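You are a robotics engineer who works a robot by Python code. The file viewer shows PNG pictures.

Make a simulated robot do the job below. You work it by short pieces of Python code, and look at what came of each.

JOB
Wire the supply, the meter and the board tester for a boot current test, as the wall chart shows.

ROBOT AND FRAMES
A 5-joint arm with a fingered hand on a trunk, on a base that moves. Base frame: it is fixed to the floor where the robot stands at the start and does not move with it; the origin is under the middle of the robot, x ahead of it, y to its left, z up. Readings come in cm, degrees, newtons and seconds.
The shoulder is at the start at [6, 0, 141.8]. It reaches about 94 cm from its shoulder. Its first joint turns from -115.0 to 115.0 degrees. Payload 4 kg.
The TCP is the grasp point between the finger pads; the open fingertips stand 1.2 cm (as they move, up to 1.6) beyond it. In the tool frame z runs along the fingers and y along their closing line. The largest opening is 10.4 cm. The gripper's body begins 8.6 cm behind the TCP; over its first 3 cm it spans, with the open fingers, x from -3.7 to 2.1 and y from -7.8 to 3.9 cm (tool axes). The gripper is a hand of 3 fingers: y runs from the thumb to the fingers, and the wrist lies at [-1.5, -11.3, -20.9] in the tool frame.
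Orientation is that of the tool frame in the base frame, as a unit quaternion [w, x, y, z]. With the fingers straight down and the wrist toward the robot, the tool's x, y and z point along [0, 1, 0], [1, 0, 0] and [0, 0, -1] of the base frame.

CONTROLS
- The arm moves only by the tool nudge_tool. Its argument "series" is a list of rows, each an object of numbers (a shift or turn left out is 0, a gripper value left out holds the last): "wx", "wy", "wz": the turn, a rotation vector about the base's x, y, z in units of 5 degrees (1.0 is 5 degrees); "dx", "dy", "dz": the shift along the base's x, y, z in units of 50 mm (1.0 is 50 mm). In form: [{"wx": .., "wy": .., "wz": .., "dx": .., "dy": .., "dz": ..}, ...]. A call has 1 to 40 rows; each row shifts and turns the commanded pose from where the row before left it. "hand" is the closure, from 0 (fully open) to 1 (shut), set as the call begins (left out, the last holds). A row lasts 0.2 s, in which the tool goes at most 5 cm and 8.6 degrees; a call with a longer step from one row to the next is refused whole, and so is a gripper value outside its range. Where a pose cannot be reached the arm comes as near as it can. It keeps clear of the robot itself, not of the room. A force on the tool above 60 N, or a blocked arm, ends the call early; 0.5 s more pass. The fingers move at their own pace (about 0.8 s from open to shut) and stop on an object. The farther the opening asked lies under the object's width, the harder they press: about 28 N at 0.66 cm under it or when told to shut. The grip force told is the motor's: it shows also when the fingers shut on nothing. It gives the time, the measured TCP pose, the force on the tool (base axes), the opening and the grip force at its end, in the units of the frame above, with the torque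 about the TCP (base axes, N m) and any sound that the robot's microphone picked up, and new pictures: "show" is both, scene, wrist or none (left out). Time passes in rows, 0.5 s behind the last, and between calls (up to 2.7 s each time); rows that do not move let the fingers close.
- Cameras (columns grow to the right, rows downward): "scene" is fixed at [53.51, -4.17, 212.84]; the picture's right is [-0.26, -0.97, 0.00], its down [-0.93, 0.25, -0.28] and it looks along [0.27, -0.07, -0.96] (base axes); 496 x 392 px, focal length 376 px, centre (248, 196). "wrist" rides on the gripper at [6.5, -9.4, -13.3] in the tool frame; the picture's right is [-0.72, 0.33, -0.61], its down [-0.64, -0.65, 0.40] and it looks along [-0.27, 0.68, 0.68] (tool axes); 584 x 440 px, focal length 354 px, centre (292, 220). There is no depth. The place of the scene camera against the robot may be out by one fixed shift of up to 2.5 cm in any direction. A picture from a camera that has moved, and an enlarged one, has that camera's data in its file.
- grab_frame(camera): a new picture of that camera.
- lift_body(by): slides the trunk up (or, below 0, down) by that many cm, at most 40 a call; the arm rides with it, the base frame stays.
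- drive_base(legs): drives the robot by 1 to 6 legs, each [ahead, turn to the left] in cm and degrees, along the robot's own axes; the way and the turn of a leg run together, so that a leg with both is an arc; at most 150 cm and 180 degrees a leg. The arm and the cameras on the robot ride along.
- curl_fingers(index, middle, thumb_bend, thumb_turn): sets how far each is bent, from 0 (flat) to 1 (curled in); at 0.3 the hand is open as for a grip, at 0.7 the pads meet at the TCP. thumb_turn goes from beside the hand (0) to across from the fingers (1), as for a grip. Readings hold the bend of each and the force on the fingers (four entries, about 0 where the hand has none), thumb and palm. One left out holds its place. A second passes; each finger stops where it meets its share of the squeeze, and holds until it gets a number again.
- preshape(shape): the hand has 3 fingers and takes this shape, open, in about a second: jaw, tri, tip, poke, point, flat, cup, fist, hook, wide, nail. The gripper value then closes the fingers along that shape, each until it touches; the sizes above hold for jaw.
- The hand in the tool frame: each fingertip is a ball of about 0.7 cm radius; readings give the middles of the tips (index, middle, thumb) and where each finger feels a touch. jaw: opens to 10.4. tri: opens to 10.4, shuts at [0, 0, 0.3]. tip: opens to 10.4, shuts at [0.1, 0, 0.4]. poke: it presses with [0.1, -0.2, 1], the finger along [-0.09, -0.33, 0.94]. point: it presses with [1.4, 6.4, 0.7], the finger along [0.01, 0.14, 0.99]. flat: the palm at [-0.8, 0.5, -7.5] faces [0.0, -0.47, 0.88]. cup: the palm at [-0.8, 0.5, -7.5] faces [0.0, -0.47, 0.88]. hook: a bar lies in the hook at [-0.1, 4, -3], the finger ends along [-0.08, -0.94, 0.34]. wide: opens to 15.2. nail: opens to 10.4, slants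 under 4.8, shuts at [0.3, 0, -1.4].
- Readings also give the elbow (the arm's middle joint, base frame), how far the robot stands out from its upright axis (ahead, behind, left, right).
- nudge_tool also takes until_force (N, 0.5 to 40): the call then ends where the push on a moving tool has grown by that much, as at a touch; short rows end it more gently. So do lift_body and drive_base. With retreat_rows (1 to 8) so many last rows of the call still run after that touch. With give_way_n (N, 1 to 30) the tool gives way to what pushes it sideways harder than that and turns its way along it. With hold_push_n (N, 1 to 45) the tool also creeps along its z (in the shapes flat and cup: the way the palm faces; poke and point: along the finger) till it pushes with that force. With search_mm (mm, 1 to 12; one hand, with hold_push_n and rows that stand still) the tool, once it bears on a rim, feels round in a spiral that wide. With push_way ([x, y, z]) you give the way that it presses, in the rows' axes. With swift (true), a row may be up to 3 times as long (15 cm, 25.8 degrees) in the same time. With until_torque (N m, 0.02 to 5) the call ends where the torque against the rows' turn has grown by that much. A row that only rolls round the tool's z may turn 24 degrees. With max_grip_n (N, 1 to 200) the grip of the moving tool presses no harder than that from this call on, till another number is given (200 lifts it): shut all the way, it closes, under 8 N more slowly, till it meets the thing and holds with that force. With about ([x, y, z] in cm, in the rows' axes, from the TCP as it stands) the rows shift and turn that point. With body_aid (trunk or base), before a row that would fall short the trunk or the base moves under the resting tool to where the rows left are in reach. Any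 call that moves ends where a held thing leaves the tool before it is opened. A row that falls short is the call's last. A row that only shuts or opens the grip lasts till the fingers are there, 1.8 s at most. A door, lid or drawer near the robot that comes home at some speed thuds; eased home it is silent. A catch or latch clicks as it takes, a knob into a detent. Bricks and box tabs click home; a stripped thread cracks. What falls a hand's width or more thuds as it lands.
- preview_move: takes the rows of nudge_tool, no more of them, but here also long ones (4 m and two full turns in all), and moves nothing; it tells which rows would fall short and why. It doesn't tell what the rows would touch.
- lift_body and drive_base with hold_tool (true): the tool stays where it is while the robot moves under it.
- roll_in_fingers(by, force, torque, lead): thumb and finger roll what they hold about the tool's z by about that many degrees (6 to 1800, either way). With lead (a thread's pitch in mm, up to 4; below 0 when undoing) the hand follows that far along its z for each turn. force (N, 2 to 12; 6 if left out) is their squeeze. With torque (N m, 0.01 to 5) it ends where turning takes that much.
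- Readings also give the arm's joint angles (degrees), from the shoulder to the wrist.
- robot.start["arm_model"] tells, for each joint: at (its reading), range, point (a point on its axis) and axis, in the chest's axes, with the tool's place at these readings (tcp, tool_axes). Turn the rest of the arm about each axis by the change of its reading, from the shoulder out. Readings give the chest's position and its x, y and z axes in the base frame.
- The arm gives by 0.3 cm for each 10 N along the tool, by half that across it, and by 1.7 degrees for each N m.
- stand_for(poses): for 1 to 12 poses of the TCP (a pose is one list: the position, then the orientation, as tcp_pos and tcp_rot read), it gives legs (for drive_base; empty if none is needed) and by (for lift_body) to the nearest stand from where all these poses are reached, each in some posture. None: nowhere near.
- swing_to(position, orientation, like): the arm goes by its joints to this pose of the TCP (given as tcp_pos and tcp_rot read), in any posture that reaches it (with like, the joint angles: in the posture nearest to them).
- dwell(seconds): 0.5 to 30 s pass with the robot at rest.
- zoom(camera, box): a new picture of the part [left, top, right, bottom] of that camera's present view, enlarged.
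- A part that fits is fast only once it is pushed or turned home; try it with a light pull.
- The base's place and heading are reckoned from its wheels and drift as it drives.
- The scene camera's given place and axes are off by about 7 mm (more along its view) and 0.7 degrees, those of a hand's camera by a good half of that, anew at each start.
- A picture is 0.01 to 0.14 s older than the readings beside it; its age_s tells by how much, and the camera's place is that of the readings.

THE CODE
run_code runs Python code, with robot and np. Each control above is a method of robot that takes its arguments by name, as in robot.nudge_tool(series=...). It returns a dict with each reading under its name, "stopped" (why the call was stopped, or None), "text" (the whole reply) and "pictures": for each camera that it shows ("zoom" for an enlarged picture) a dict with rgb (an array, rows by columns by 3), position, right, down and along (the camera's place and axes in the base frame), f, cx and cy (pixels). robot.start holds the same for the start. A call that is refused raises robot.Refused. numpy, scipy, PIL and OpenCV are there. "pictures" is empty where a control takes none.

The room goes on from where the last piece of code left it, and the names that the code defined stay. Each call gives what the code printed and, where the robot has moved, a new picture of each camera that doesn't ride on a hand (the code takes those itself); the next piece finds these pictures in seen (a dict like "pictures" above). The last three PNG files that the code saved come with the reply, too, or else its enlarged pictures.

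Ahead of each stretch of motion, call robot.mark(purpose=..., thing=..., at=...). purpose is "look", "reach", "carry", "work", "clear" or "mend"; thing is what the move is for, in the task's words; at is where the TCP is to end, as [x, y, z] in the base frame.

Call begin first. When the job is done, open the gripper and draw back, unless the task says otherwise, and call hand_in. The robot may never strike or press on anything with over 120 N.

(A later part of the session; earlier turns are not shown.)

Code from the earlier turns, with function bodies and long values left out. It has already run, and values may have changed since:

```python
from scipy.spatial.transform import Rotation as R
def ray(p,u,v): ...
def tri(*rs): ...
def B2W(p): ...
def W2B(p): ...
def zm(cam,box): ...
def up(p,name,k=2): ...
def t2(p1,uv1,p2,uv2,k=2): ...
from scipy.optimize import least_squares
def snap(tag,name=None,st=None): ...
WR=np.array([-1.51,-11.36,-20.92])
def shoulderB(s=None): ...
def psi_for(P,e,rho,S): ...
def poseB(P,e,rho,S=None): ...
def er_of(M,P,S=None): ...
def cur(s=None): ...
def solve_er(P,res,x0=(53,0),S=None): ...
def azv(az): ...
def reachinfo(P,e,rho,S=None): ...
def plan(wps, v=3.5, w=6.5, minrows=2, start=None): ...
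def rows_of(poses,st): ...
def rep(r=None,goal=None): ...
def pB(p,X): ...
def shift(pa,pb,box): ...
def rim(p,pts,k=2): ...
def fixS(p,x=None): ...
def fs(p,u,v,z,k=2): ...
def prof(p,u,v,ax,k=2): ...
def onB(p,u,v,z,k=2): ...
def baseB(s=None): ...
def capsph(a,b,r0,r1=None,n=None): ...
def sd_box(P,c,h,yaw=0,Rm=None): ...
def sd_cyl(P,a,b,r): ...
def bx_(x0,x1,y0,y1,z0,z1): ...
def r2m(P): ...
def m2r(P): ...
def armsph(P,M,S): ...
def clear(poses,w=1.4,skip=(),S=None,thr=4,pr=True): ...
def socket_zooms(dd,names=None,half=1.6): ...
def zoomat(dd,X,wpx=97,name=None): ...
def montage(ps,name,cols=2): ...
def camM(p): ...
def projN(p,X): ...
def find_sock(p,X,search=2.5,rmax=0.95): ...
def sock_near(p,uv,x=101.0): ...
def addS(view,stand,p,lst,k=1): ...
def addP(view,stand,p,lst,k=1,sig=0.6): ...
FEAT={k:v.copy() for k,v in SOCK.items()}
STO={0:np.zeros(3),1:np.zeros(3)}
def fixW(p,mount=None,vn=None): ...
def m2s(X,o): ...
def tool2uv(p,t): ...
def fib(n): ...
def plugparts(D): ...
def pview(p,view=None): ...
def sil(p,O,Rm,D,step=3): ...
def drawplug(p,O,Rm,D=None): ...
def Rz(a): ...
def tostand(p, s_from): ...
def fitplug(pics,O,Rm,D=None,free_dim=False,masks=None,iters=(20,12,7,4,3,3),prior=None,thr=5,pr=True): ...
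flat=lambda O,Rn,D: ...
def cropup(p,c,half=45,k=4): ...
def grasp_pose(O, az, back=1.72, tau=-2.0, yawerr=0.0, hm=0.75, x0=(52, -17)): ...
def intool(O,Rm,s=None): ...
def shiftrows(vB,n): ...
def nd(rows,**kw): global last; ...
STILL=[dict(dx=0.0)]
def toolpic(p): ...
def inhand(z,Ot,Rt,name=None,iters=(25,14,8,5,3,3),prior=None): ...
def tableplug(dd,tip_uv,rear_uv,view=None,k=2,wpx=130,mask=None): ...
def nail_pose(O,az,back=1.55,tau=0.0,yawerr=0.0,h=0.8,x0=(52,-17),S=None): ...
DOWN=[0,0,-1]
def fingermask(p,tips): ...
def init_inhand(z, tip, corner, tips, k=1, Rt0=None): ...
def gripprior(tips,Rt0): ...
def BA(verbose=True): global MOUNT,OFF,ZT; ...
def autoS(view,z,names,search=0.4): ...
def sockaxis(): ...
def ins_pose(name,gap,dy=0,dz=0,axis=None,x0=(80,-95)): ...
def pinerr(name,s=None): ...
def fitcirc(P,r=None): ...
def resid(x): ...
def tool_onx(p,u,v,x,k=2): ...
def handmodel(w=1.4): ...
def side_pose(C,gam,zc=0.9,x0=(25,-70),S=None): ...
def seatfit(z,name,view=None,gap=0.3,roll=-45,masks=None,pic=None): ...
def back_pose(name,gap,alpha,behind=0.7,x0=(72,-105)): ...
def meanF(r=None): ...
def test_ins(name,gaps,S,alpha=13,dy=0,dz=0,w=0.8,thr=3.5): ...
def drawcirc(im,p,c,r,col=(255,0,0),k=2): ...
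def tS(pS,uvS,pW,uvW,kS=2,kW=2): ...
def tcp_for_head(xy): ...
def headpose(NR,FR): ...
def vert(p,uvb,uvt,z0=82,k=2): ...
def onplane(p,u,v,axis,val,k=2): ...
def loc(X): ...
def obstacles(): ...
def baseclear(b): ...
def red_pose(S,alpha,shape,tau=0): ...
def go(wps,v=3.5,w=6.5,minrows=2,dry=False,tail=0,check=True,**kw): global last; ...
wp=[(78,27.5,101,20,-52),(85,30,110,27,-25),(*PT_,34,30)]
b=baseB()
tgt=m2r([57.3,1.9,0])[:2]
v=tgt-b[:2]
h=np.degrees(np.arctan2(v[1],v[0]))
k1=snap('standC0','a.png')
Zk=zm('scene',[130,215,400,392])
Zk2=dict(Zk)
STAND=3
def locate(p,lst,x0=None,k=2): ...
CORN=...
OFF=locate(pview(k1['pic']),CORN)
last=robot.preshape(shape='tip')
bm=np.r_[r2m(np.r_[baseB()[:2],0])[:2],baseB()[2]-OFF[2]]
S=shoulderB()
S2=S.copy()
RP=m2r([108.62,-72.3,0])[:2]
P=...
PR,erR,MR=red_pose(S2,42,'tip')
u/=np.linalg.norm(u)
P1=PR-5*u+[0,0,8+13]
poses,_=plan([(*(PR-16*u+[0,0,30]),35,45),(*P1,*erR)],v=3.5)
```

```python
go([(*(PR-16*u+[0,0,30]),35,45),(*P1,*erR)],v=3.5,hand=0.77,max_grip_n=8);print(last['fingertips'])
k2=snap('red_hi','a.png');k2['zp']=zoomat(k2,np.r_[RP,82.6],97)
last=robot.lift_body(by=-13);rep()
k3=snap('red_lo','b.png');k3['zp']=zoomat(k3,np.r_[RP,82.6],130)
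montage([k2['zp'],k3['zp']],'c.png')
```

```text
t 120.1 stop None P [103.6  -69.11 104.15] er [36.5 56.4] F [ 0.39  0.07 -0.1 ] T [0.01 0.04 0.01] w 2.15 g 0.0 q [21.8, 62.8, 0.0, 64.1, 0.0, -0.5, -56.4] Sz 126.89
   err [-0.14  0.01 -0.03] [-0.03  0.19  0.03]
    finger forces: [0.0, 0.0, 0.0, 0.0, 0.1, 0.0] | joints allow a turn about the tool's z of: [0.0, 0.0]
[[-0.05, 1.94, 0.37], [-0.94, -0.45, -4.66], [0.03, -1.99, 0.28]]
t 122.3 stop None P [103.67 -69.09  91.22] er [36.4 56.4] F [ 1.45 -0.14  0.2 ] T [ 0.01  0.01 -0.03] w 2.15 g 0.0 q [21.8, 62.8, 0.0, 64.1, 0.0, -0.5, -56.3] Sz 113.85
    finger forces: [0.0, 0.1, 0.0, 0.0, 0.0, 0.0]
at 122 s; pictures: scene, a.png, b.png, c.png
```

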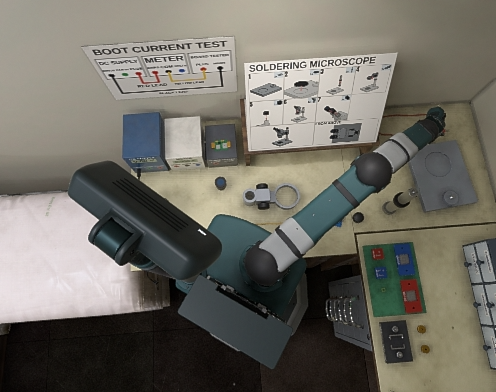

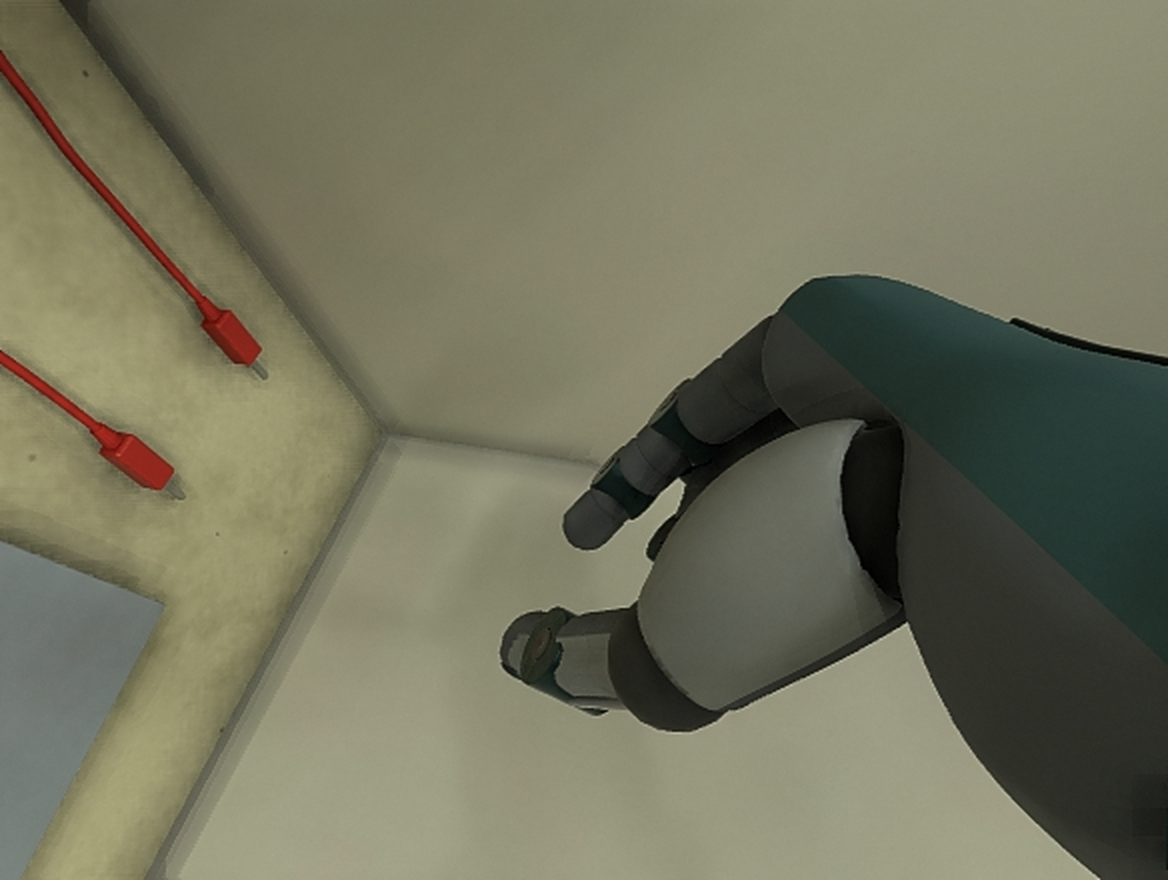

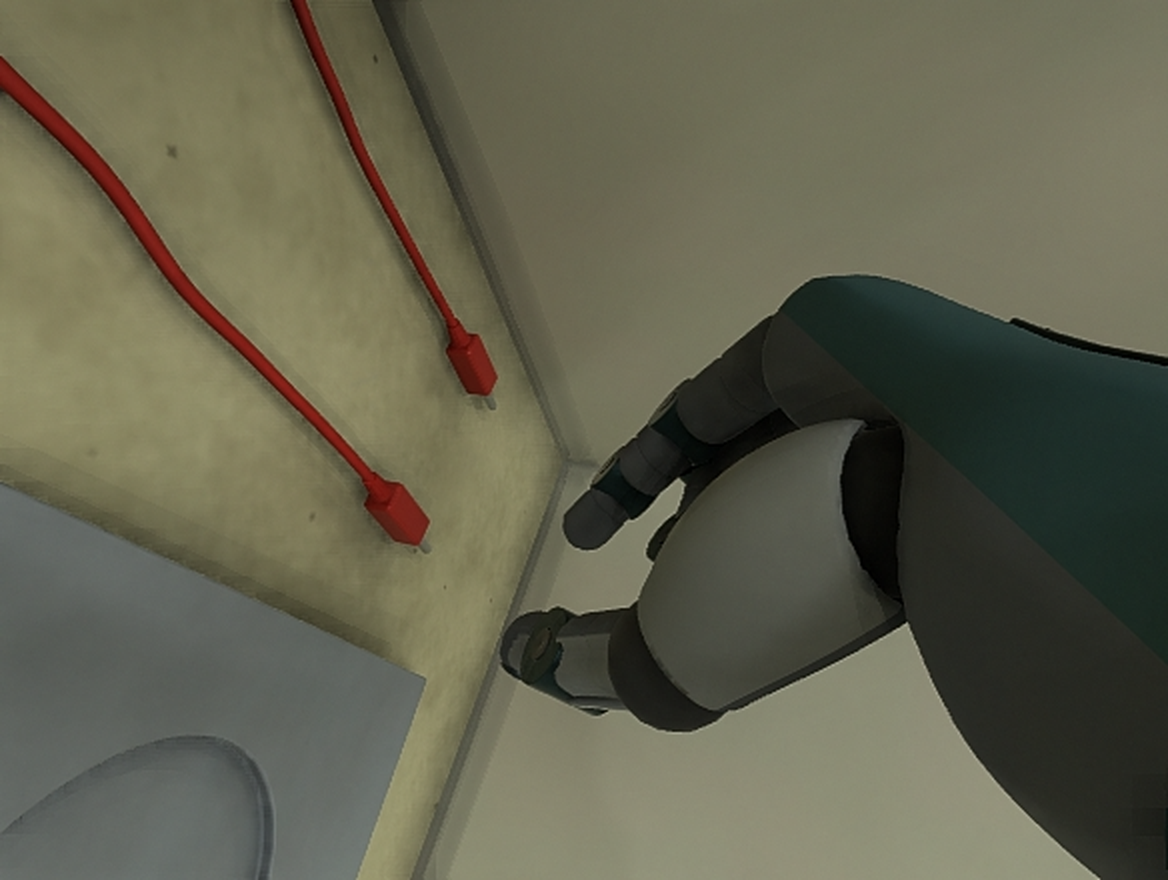

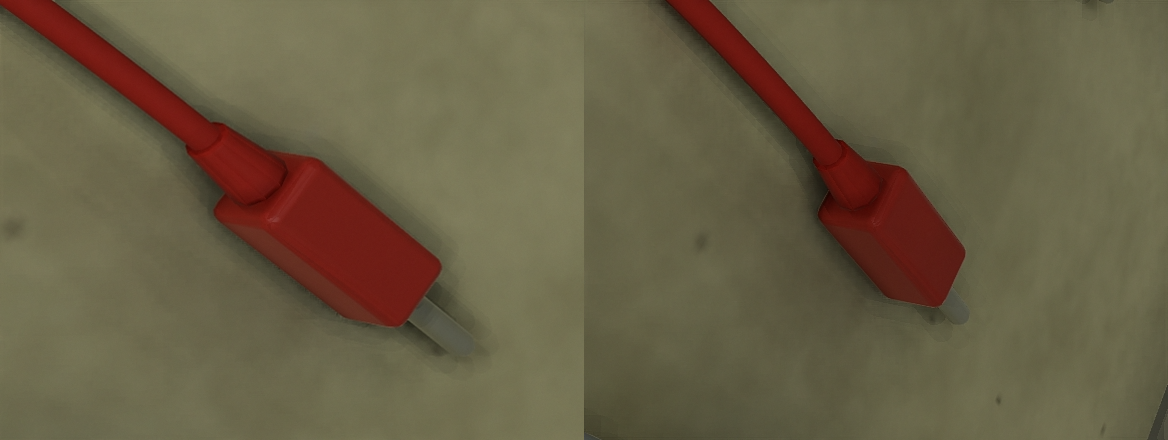

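```python
pa,pb=pview(k2['zp']),pview(k3['zp'])
tipR=W2B(tri(ray(pa,461,343),ray(pb,375,313))[0]);rel=W2B(tri(ray(pa,205,138),ray(pb,245,153))[0]);print(tipR,rel,'speck',t2(pa,(14,229),pb,(117,242),1),'plate corner',t2(pview(k2['pic']),(164,603),pview(k3['pic']),(426,679)))
az=np.degrees(np.arctan2(*(tipR-rel)[1::-1]))
level=lambda O,Rn,D:[Rn[2,0]/0.002,Rn[2,1]/0.002]
OR,RR,_=fitplug([pa,pb],tipR-1.38*azv(az),Rz(az),prior=level);azR=R.from_matrix(RR).as_euler('ZYX',degrees=True)[0];print(OR,azR)
montage([drawplug(pa,OR,RR),drawplug(pb,OR,RR)],'a.png')
pc_=t2(pview(k2['pic']),(164,603),pview(k3['pic']),(426,679))[0];print('plate edge',onB(pview(k3['pic']),0,482,pc_[2]),pc_)
RP=(OR-1.45*azv(azR))[:2];print(RP,r2m(np.r_[RP,0]))
S=shoulderB()
for al in (40,43,46):
    P,er,M=red_pose(S,al,'tip');print(al,P,er,reachinfo(P,*er,S),np.degrees(np.arctan2(M[1,1],M[0,1])));clear([(P,M)],2.2,thr=6)
```

```text
[106.08 -76.57  82.47] [106.25 -71.33  82.49] speck (array([104.17, -70.46,  81.91]), [0.02, 0.02]) plate corner (array([101.56, -77.46,  84.09]), [0.01, 0.01])
fit n 272 med 0.15 inl 0.97 sd [0.   0.01 0.01 0.11 0.1  0.06]
[106.03 -75.02  82.65] -92.0767284274602
plate edge [100.15 -60.81  84.09] [101.56 -77.46  84.09]
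[106.09 -73.57] [108.35 -72.37   0.  ]
40 [106.13 -73.43  83.18] [37.72 54.35] {'psi': np.float64(-56.7), 'wrist': array([ 98.6, -58.5, 100.2]), 'dist': np.float64(69.3), 'cam': array([100.9, -57.8,  89.2])} -16.192818476503312
clear {'table': (-0.0, 'index', 0), 'shelf': (5.3, 'arm', 0), 'poster': (5.6, 'arm', 0), 'wall': (5.6, 'body', 0), 'plate': (1.3, 'thumb', 0)} n 1
43 [106.13 -73.41  83.17] [35.74 57.17] {'psi': np.float64(-56.5), 'wrist': array([ 98.4, -57.8,  99.5]), 'dist': np.float64(68.8), 'cam': array([100.5, -57.7,  88.5])} -14.396933202276495
clear {'table': (-0.0, 'index', 0), 'shelf': (5.1, 'arm', 0), 'poster': (5.4, 'arm', 0), 'wall': (5.7, 'body', 0), 'plate': (1.2, 'thumb', 0)} n 1
46 [106.13 -73.4   83.17] [33.69 59.84] {'psi': np.float64(-56.4), 'wrist': array([ 98.1, -57.2,  98.8]), 'dist': np.float64(68.3), 'cam': array([100.1, -57.6,  87.7])} -12.769190542443624
clear {'table': (-0.0, 'index', 0), 'shelf': (4.7, 'arm', 0), 'poster': (5.2, 'arm', 0), 'wall': (5.8, 'body', 0), 'plate': (1.2, 'thumb', 0)} n 1
at 122 s; pictures: a.png
```

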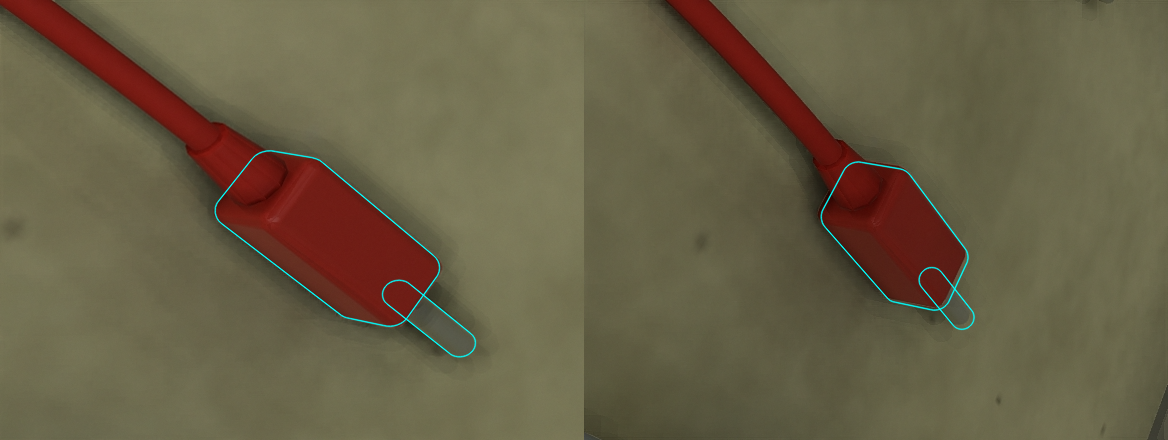

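```python
RP=(OR-1.55*azv(azR))[:2];PR,erR,MR=red_pose(S,44,'tip')
robot.mark(purpose='reach',thing='red lead in the far corner',at=list(B2W(PR)))
wp=[(*(PR+[-0.3,0.5,3.2]),*erR),(*(PR+[0,0,0.7]),*erR)]
poses,_=plan(wp,v=1.8);clear(poses,2.2)
go(wp,v=1.8,tail=1)
k4=snap('red_pre','b.png');k4['zp']=zm('wrist',[215,215,360,350]);pz=pview(k4['zp'])
Ot,Rt=intool(OR,RR);print(Ot-1.55*Rt[:,0],last['fingertips']);up(dict(rgb=drawplug(pz,OR,RR)),'a.png')
```

```text
clear {'table': (0.7, 'index', 7), 'plate': (1.4, 'thumb', 7)} n 8
t 124.3 stop None P [106.03 -73.35  83.81] er [35.1 58. ] F [ 0.37 -0.34  0.  ] T [ 0.   -0.01  0.  ] w 2.15 g 0.0 q [21.9, 83.7, 0.0, 35.3, 0.0, 6.1, -57.9] Sz 113.85
   err [-0.1  -0.04 -0.06] [ 0.07 -0.1  -0.04]
    finger forces: [0.1, 0.1, 0.0, 0.0, 0.1, 0.0] | joints allow a turn about the tool's z of: [0.0, 0.0]
[0.72 0.09 0.91] [[-0.05, 1.94, 0.37], [-0.94, -0.45, -4.66], [0.03, -1.99, 0.28]]
at 124 s; pictures: scene, b.png, a.png
```

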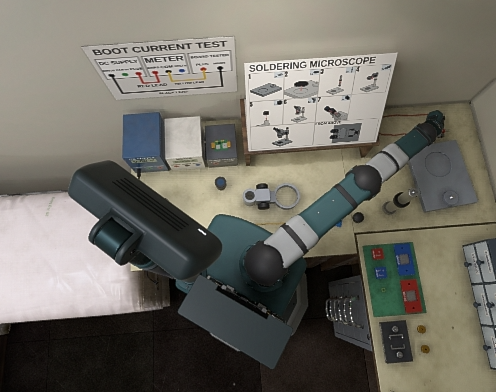

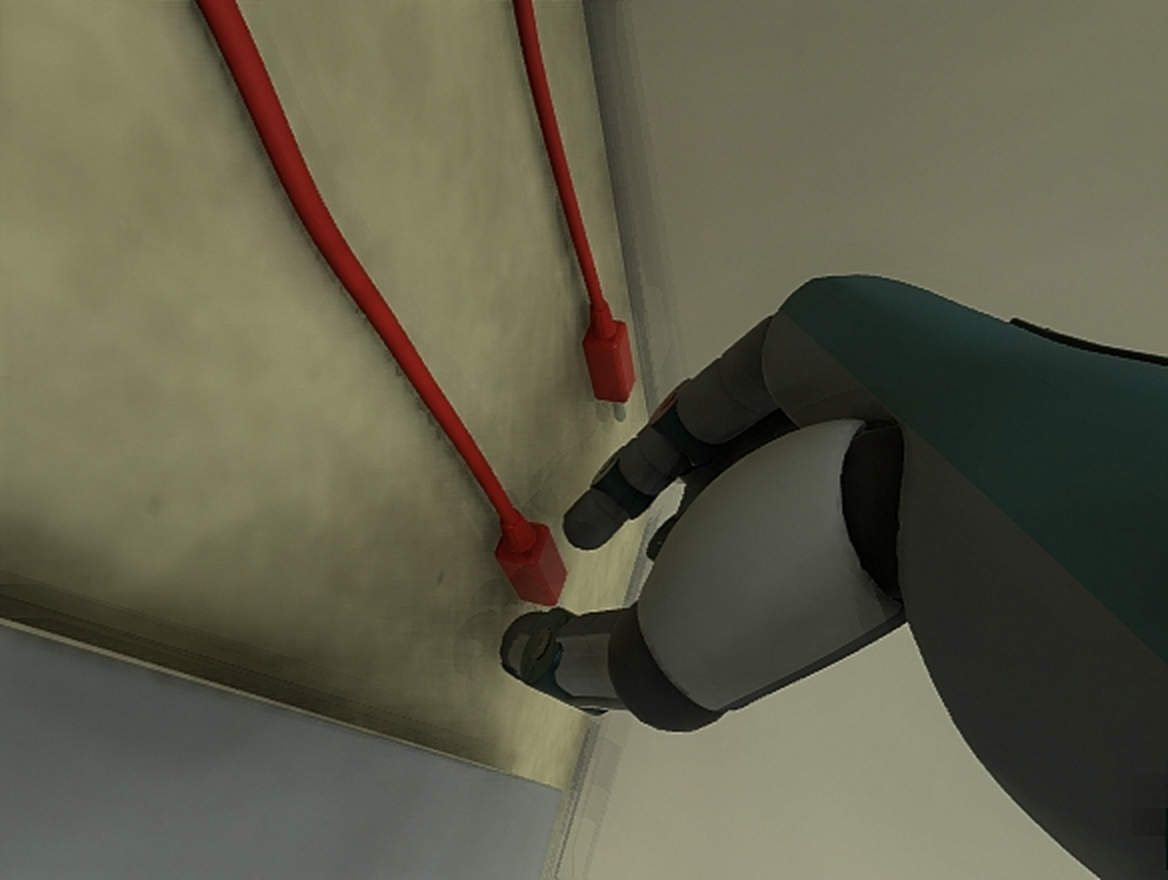

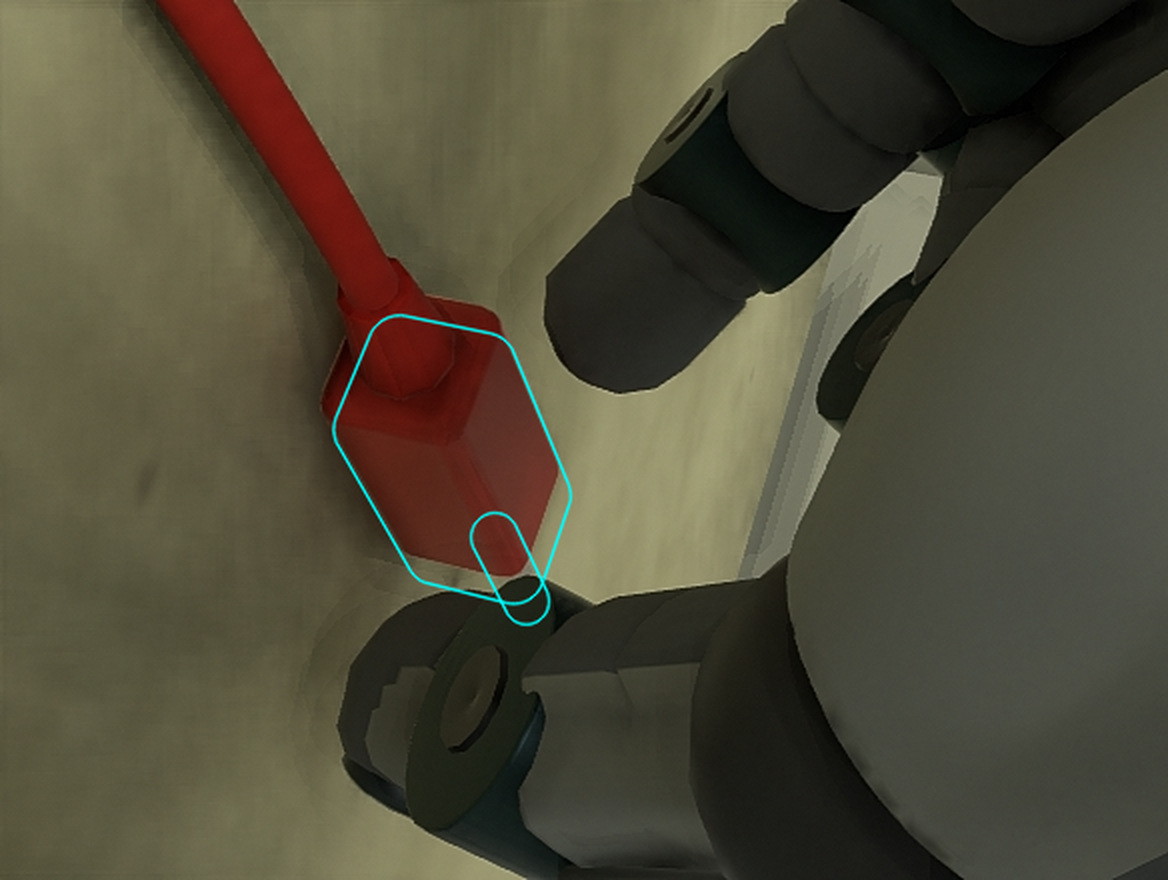

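```python
nd(shiftrows([0.25,0,-0.35],2)+STILL*4,hold_push_n=4,push_way=DOWN);print(last['fingertips'])
nd(STILL*6,hand=1.0,max_grip_n=8,hold_push_n=4,push_way=DOWN);print(last['fingertips'])
k5=snap('red_grip');k5['zp']=zm('wrist',[215,215,360,350]);up(k5['zp'],'a.png')
```

```text
t 125.8 stop None P [106.32 -73.47  83.05] er [34.9 58.1] F [-0.25  0.26  3.5 ] T [-0.01  0.03  0.02] w 2.32 g 0.1 q [21.8, 85.7, 0.0, 32.7, 0.0, 6.4, -57.9] Sz 113.85
    mean force: [0.18, 0.61, 2.59] | finger forces: [2.1, 0.0, 0.0, 0.0, 1.6, 0.0] | touch: [[0.25, 2.15, 1.23], -, [0.32, -2.27, 1.2]] | joints allow a turn about the tool's z of: [0.0, 0.0]
[[-0.05, 1.94, 0.37], [-0.94, -0.45, -4.66], [-0.1, -1.92, 0.26]]
t 127.5 stop None P [106.37 -73.3   83.06] er [34.8 58. ] F [ 1.58 -0.82  2.8 ] T [-0.03 -0.04 -0.01] w 0.96 g 8.7 q [21.8, 85.8, 0.0, 32.6, 0.0, 6.5, -57.8] Sz 113.85
    mean force: [0.98, -0.83, 4.36] | finger forces: [9.8, 0.0, 0.0, 0.0, 6.8, 0.0] | touch: [[0.15, 0.81, 0.6], -, [0.13, -0.63, 0.17]] | joints allow a turn about the tool's z of: [0.0, 0.0]
[[0.09, 0.97, 0.35], [-0.92, -0.36, -5.28], [0.06, -1.24, 0.17]]
at 128 s; pictures: scene, a.png
```

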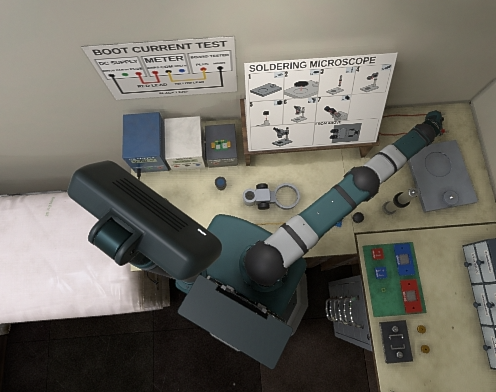

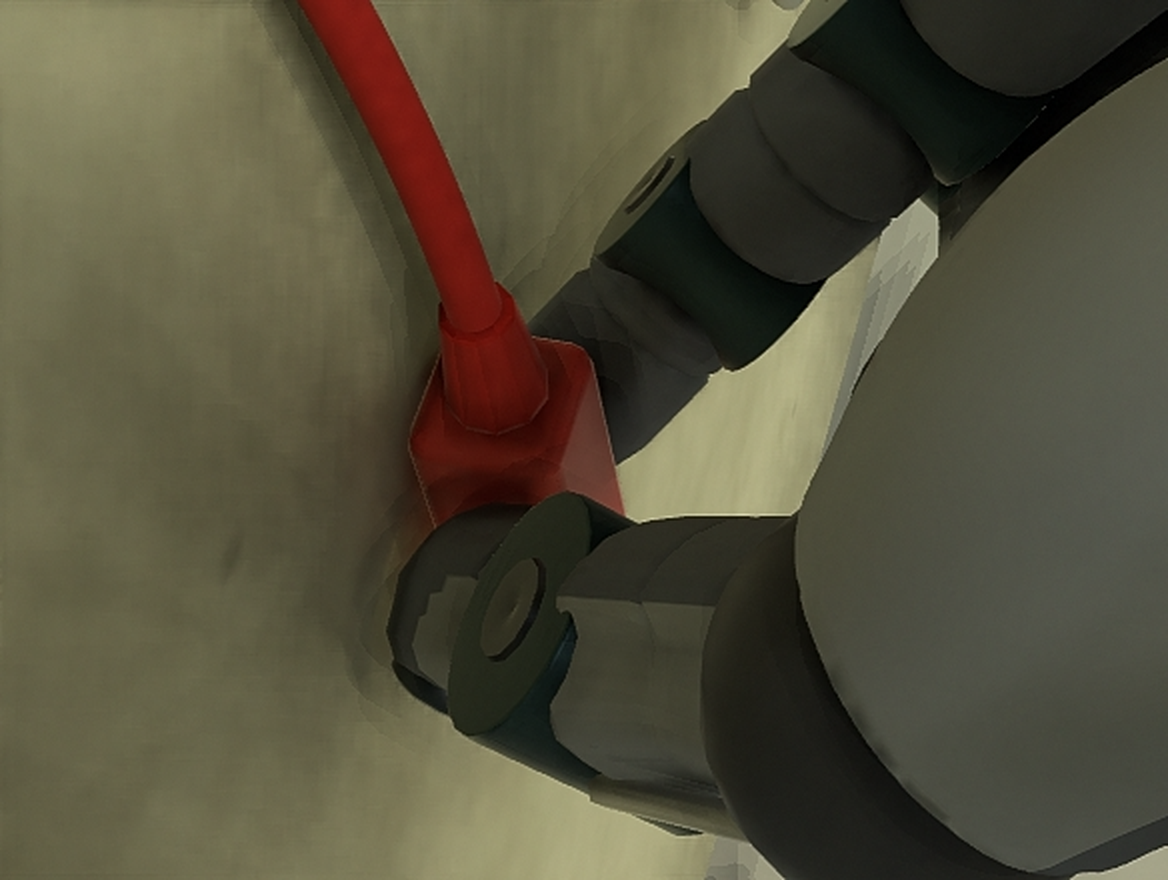

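```python
robot.mark(purpose='carry',thing='red lead to the front of the bench',at=list(B2W([76,24,83])))
P,M=cur();er0=er_of(M,P)
go([(*(P+[0,0.2,2]),*er0),(*(P+[-0.3,1.5,5]),*er0)],v=1.0,tail=3);print(last['fingertips'])
k6=snap('red_lift');k6['zp']=zm('wrist',[215,215,360,350]);montage([k5['zp'],k6['zp'],k6['pic']],'a.png')
```

```text
t 129.9 stop None P [105.93 -71.9   87.8 ] er [35.2 57.9] F [-0.79 -0.15 -0.1 ] T [-0.01  0.02 -0.01] w 0.71 g 3.1 q [21.4, 73.9, 0.0, 48.3, 0.0, 3.1, -57.7] Sz 113.85
   err [-0.14 -0.1  -0.26] [ 0.34  0.13 -0.15]
    mean force: [0.03, -0.19, -0.05] | finger forces: [3.3, 0.1, 0.1, 0.1, 3.2, 0.1] | touch: [[0.08, 0.57, 0.54], -, [0.11, -0.64, 0.35]] | joints allow a turn about the tool's z of: [0.0, 0.0]
[[0.13, 0.99, 0.55], [-0.94, -0.37, -5.52], [0.0, -1.25, 0.28]]
at 130 s; pictures: scene, a.png
```

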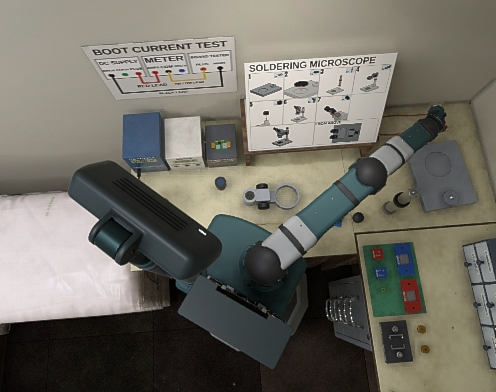

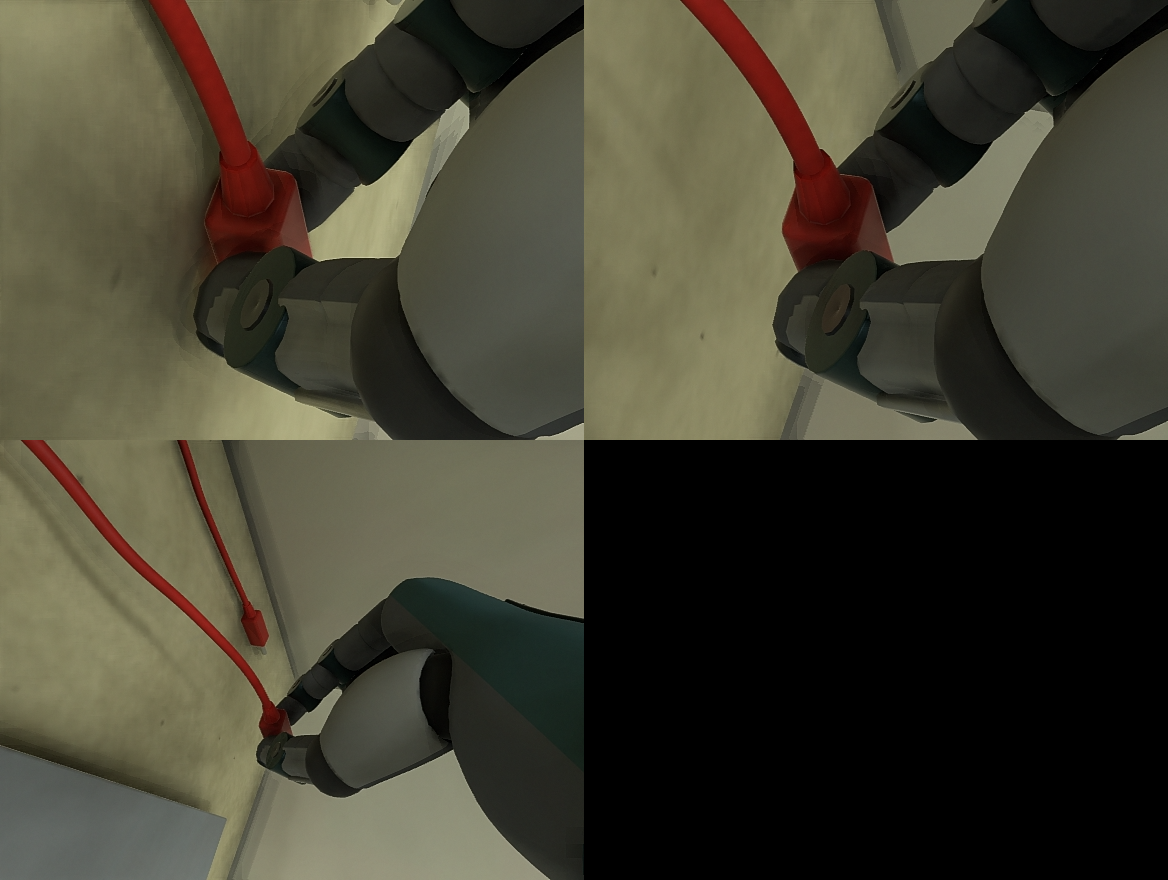

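```python
P,M=cur()
go([(*(P+[-1,4,8]),28,64)],v=1.8,hand=1.0,max_grip_n=16,tail=3);print(last['fingertips'])
k7=snap('red_lift2');k7['zp']=zm('wrist',[215,215,360,350])
if last['gripper_width']>0.5 and not last['stopped']:
    last=robot.lift_body(by=33);rep();print(last['fingertips'])
k8=snap('red_lift3');k8['zp']=zm('wrist',[215,215,360,350]);montage([k7['zp'],k8['zp'],k7['pic'],k8['pic']],'a.png')
up(zm('scene',[340,40,496,200]),'b.png')
```

```text
t 132.2 stop None P [105.12 -67.85  95.87] er [28.1 63.9] F [ 0.12 -0.08  0.4 ] T [-0.02  0.02  0.  ] w 0.87 g 6.9 q [20.1, 56.4, 0.0, 73.9, 0.0, -12.2, -64.0] Sz 113.85
   err [0.18 0.05 0.07] [ 0.08 -0.03  0.03]
    mean force: [-0.43, -0.03, -0.5] | finger forces: [6.9, 0.1, 0.0, 0.0, 7.0, 0.0] | touch: [[0.12, 0.46, 0.37], -, [0.09, -0.71, 0.21]] | joints allow a turn about the tool's z of: [0.0, 0.0]
[[0.03, 0.86, 0.35], [-0.82, -0.21, -5.72], [0.08, -1.36, 0.33]]
t 136.7 stop None P [104.97 -67.88 128.8 ] er [28.1 64. ] F [-0.1  -0.02 -0.5 ] T [-0.01 -0.   -0.01] w 0.87 g 7.3 q [20.2, 56.5, 0.0, 73.8, 0.0, -12.3, -64.0] Sz 146.95
    finger forces: [7.0, 0.0, 0.0, 0.1, 7.0, 0.0] | touch: [[0.17, 0.54, 0.49], -, [0.02, -0.67, 0.16]]
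[[0.03, 0.86, 0.35], [-0.82, -0.21, -5.72], [0.08, -1.36, 0.33]]
at 137 s; pictures: scene, a.png, b.png
```

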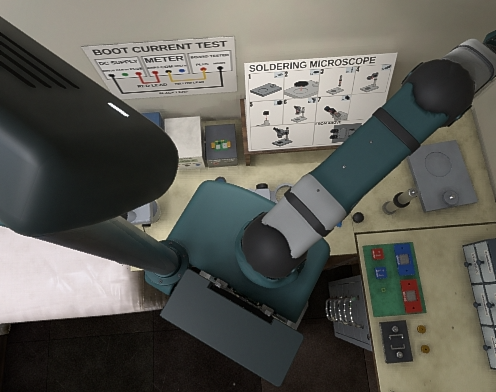

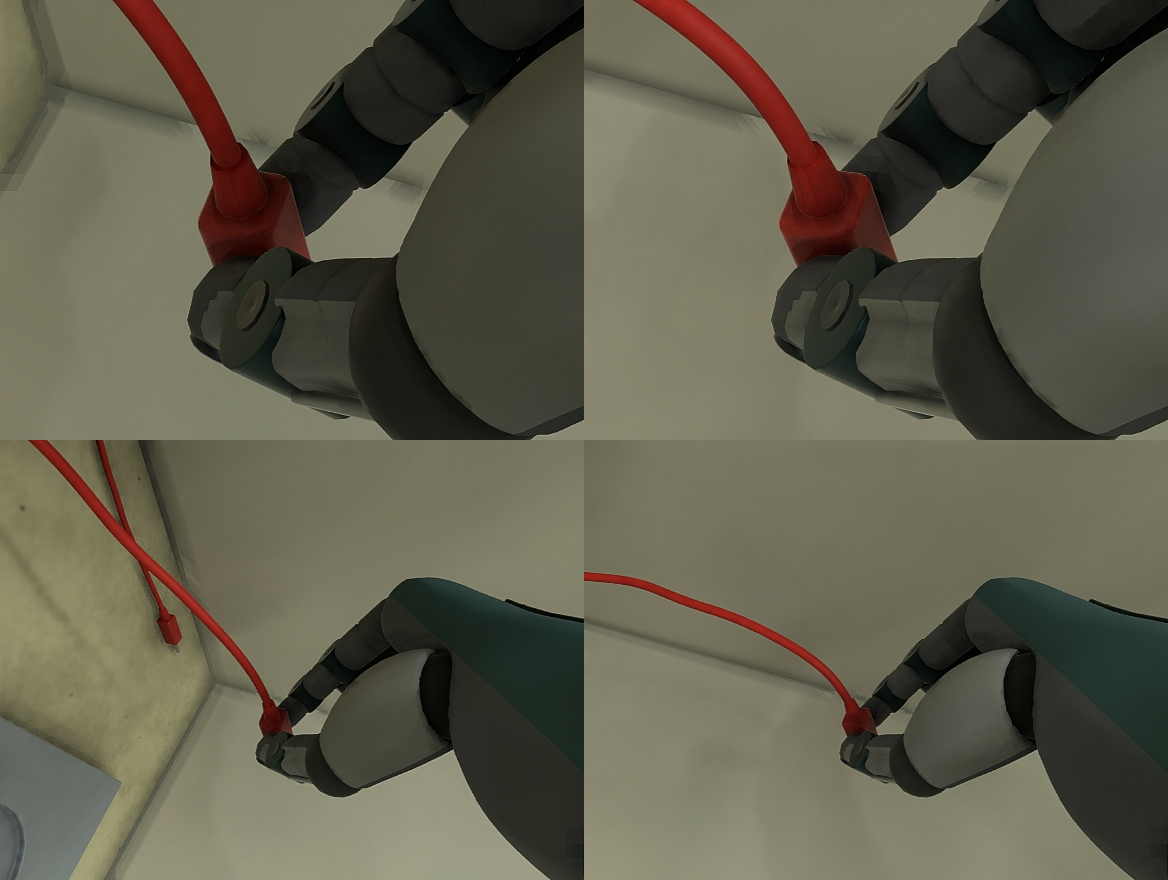

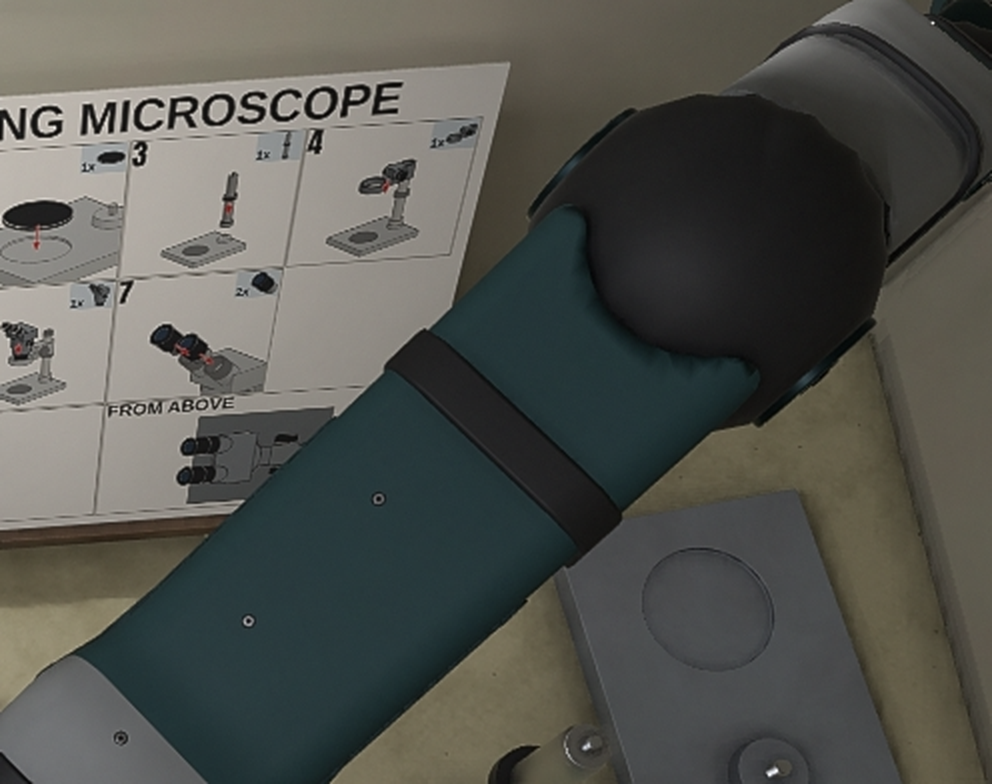

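```python
S=shoulderB();print(S)
wp=[(103.5,-66.5,146,12,75),(93,-62,161,-2,83),(76,-56.5,165.5,-5,85),(60,-53.5,165.5,-5,85)]
poses,_=plan(wp,v=3.0);clear(poses,1,thr=8);print([round(np.linalg.norm(P+M@WR-S),1) for P,M in poses][::3])
go(wp,v=3.0);print(last['fingertips'])
k9=snap('red_high');k9['zp']=zm('wrist',[215,215,360,350]);montage([k9['zp'],k9['pic']],'a.png')
```

```text
[ 61.43  -1.67 146.95]
clear {'wall': (7.6, 'body', 0)} n 26
[np.float64(59.7), np.float64(57.3), np.float64(54.9), np.float64(51.6), np.float64(47.4), np.float64(42.7), np.float64(38.4), np.float64(35.2), np.float64(33.7)]
t 143.1 stop None P [ 60.   -53.49 165.56] er [-5.3 85.1] F [-0.21  0.06  0.1 ] T [0.   0.   0.02] w 0.48 g 7.3 q [53.2, -12.7, 0.0, 135.2, 0.0, -37.8, -85.1] Sz 146.95
   err [0.   0.01 0.06] [-0.33  0.13  0.13]
    finger forces: [6.8, 0.1, 0.0, 0.0, 6.8, 0.0] | touch: [[0.07, 0.55, 0.43], -, [-0.01, -0.73, 0.3]] | joints allow a turn about the tool's z of: [10.0, -10.0]
[[0.03, 0.93, 0.48], [-0.69, -0.31, -5.87], [0.04, -1.15, 0.31]]
at 143 s; pictures: scene, a.png
```

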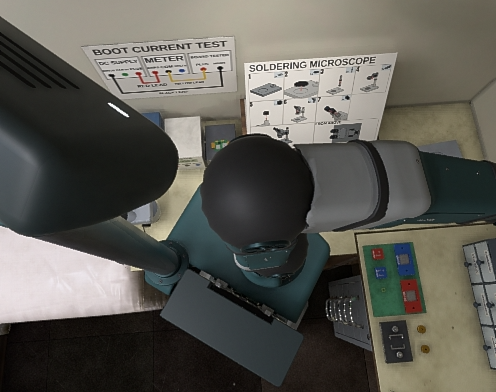

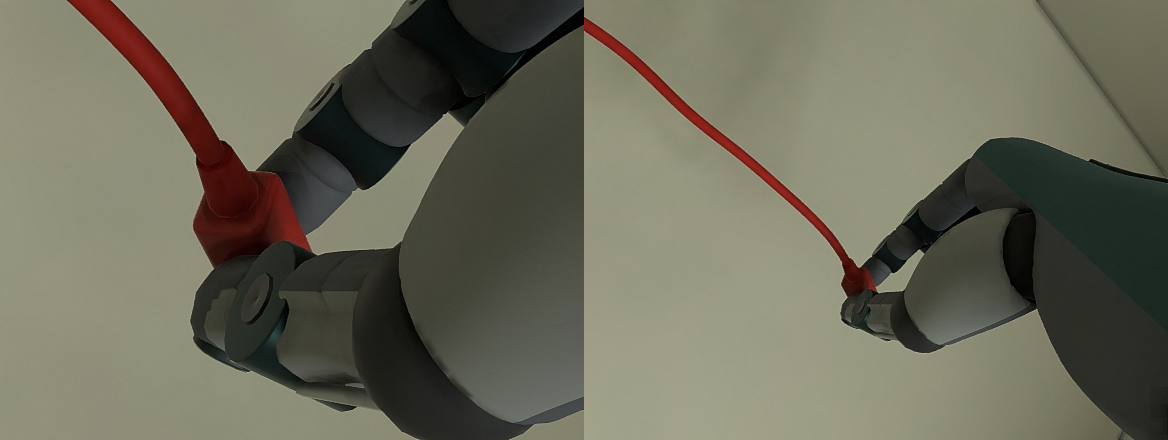

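```python
import inspect
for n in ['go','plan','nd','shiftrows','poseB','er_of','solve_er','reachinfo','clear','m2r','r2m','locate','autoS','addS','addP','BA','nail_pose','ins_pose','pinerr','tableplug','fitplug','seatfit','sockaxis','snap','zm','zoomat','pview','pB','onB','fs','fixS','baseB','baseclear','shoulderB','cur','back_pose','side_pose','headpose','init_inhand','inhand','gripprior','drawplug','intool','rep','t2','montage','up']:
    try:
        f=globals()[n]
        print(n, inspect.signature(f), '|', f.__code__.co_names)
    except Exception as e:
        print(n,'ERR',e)
print(cur())
print(STAND,OFF,STO)
print(FEAT)
```

```text
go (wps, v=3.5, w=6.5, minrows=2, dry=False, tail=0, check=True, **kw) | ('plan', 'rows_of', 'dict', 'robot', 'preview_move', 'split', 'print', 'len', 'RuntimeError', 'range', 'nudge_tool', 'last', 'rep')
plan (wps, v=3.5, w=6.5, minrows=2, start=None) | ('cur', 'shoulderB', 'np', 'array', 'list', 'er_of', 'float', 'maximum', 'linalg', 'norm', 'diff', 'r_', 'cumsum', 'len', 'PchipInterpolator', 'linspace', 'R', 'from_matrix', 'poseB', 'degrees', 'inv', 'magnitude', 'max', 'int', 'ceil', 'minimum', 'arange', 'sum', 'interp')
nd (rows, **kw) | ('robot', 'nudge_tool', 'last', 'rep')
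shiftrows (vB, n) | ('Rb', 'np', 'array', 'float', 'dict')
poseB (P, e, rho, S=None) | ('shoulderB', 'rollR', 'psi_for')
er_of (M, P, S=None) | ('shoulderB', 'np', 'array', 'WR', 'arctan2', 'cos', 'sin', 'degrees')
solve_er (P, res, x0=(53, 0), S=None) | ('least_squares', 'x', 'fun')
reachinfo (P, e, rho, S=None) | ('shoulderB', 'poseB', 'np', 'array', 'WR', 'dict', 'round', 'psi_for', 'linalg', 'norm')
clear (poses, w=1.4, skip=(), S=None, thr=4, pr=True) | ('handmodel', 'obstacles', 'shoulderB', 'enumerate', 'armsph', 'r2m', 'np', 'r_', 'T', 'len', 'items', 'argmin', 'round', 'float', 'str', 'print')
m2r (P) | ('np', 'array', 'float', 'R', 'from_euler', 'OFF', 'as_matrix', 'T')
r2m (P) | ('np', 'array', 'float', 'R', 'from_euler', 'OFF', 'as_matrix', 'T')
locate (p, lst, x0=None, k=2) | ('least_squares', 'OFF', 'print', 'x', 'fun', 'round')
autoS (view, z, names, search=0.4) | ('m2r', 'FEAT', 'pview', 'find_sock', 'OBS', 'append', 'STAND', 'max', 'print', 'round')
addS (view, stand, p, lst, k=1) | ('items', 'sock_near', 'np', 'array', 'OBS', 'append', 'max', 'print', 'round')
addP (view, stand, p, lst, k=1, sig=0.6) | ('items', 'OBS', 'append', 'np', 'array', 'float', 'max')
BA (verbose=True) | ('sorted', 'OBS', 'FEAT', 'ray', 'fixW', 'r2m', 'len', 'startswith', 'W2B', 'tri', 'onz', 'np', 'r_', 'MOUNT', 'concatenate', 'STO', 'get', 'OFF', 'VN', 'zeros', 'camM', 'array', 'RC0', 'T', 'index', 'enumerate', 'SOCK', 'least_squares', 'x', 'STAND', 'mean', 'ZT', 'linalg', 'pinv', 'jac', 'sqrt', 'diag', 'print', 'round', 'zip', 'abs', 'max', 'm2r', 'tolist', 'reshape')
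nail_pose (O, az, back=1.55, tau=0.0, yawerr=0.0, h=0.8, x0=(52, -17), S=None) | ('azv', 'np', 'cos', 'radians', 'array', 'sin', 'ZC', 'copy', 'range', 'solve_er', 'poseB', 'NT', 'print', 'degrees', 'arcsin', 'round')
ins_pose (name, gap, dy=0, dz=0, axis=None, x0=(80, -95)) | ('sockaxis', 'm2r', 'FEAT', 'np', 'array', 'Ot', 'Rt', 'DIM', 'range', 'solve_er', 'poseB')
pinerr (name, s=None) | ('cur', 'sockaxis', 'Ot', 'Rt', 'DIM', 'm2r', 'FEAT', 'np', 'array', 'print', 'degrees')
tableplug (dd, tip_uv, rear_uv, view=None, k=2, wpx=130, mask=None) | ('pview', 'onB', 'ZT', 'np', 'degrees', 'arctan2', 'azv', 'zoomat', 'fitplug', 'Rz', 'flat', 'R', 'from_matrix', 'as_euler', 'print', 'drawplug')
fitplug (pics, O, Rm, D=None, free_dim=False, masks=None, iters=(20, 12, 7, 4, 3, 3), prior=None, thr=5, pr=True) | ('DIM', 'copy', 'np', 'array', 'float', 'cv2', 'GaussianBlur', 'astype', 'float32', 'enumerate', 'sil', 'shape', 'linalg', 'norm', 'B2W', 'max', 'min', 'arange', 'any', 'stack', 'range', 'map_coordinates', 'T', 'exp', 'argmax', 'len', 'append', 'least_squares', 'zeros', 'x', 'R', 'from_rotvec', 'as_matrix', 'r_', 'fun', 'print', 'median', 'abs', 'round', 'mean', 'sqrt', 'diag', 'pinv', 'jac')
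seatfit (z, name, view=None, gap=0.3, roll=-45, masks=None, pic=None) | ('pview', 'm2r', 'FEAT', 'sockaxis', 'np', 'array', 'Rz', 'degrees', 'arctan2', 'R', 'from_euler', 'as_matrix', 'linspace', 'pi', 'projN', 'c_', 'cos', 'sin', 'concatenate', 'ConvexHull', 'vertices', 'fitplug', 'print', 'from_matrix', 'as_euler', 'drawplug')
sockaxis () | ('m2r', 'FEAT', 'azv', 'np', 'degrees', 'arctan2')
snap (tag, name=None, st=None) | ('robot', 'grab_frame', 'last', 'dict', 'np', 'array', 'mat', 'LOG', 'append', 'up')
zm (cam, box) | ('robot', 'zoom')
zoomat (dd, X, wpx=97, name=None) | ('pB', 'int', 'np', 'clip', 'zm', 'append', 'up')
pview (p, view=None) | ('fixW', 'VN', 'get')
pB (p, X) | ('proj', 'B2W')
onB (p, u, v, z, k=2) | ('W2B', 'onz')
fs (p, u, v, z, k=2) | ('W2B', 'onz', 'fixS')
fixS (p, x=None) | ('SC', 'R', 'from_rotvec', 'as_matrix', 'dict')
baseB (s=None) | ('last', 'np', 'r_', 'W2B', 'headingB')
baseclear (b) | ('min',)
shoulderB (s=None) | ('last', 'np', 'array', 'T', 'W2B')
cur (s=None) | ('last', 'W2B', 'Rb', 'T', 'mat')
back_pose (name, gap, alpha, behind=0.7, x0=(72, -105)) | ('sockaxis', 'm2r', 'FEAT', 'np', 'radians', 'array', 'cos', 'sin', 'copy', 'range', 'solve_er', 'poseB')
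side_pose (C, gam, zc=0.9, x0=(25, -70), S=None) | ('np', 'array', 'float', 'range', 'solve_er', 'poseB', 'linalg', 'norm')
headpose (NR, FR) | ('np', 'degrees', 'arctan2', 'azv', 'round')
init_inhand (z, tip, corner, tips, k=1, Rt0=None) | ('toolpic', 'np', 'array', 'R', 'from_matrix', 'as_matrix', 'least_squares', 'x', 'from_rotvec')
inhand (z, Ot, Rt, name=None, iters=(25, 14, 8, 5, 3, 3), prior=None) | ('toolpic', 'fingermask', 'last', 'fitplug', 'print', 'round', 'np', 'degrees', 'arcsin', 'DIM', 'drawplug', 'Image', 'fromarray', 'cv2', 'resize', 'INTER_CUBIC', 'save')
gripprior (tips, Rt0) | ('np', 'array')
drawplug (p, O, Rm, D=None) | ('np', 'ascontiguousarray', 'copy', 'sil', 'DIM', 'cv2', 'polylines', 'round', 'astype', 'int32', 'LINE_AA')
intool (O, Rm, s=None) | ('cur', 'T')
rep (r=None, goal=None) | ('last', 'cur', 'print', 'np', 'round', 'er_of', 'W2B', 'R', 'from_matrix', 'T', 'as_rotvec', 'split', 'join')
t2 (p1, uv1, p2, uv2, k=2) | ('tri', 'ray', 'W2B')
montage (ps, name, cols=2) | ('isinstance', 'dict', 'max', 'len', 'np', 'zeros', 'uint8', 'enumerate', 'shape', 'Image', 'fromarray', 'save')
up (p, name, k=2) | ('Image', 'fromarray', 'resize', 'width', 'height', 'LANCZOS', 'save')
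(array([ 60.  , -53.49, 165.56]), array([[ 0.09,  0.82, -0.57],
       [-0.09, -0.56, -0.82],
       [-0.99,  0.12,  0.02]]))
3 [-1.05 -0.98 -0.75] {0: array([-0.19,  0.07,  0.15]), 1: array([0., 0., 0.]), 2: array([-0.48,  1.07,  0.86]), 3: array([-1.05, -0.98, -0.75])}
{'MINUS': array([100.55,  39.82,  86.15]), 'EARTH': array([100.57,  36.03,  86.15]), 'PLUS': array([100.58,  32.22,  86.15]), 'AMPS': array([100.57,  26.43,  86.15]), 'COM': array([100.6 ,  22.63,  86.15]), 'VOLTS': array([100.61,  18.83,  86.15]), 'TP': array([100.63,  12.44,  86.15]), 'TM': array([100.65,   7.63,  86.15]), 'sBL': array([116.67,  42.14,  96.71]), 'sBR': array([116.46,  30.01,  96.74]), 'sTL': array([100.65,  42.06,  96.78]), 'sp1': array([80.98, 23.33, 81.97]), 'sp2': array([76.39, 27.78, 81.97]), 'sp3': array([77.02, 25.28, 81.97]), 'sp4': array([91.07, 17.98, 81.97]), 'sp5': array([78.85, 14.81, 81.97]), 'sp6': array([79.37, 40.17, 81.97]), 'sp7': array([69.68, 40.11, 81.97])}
at 143 s; pictures: none, as the robot has not moved
```

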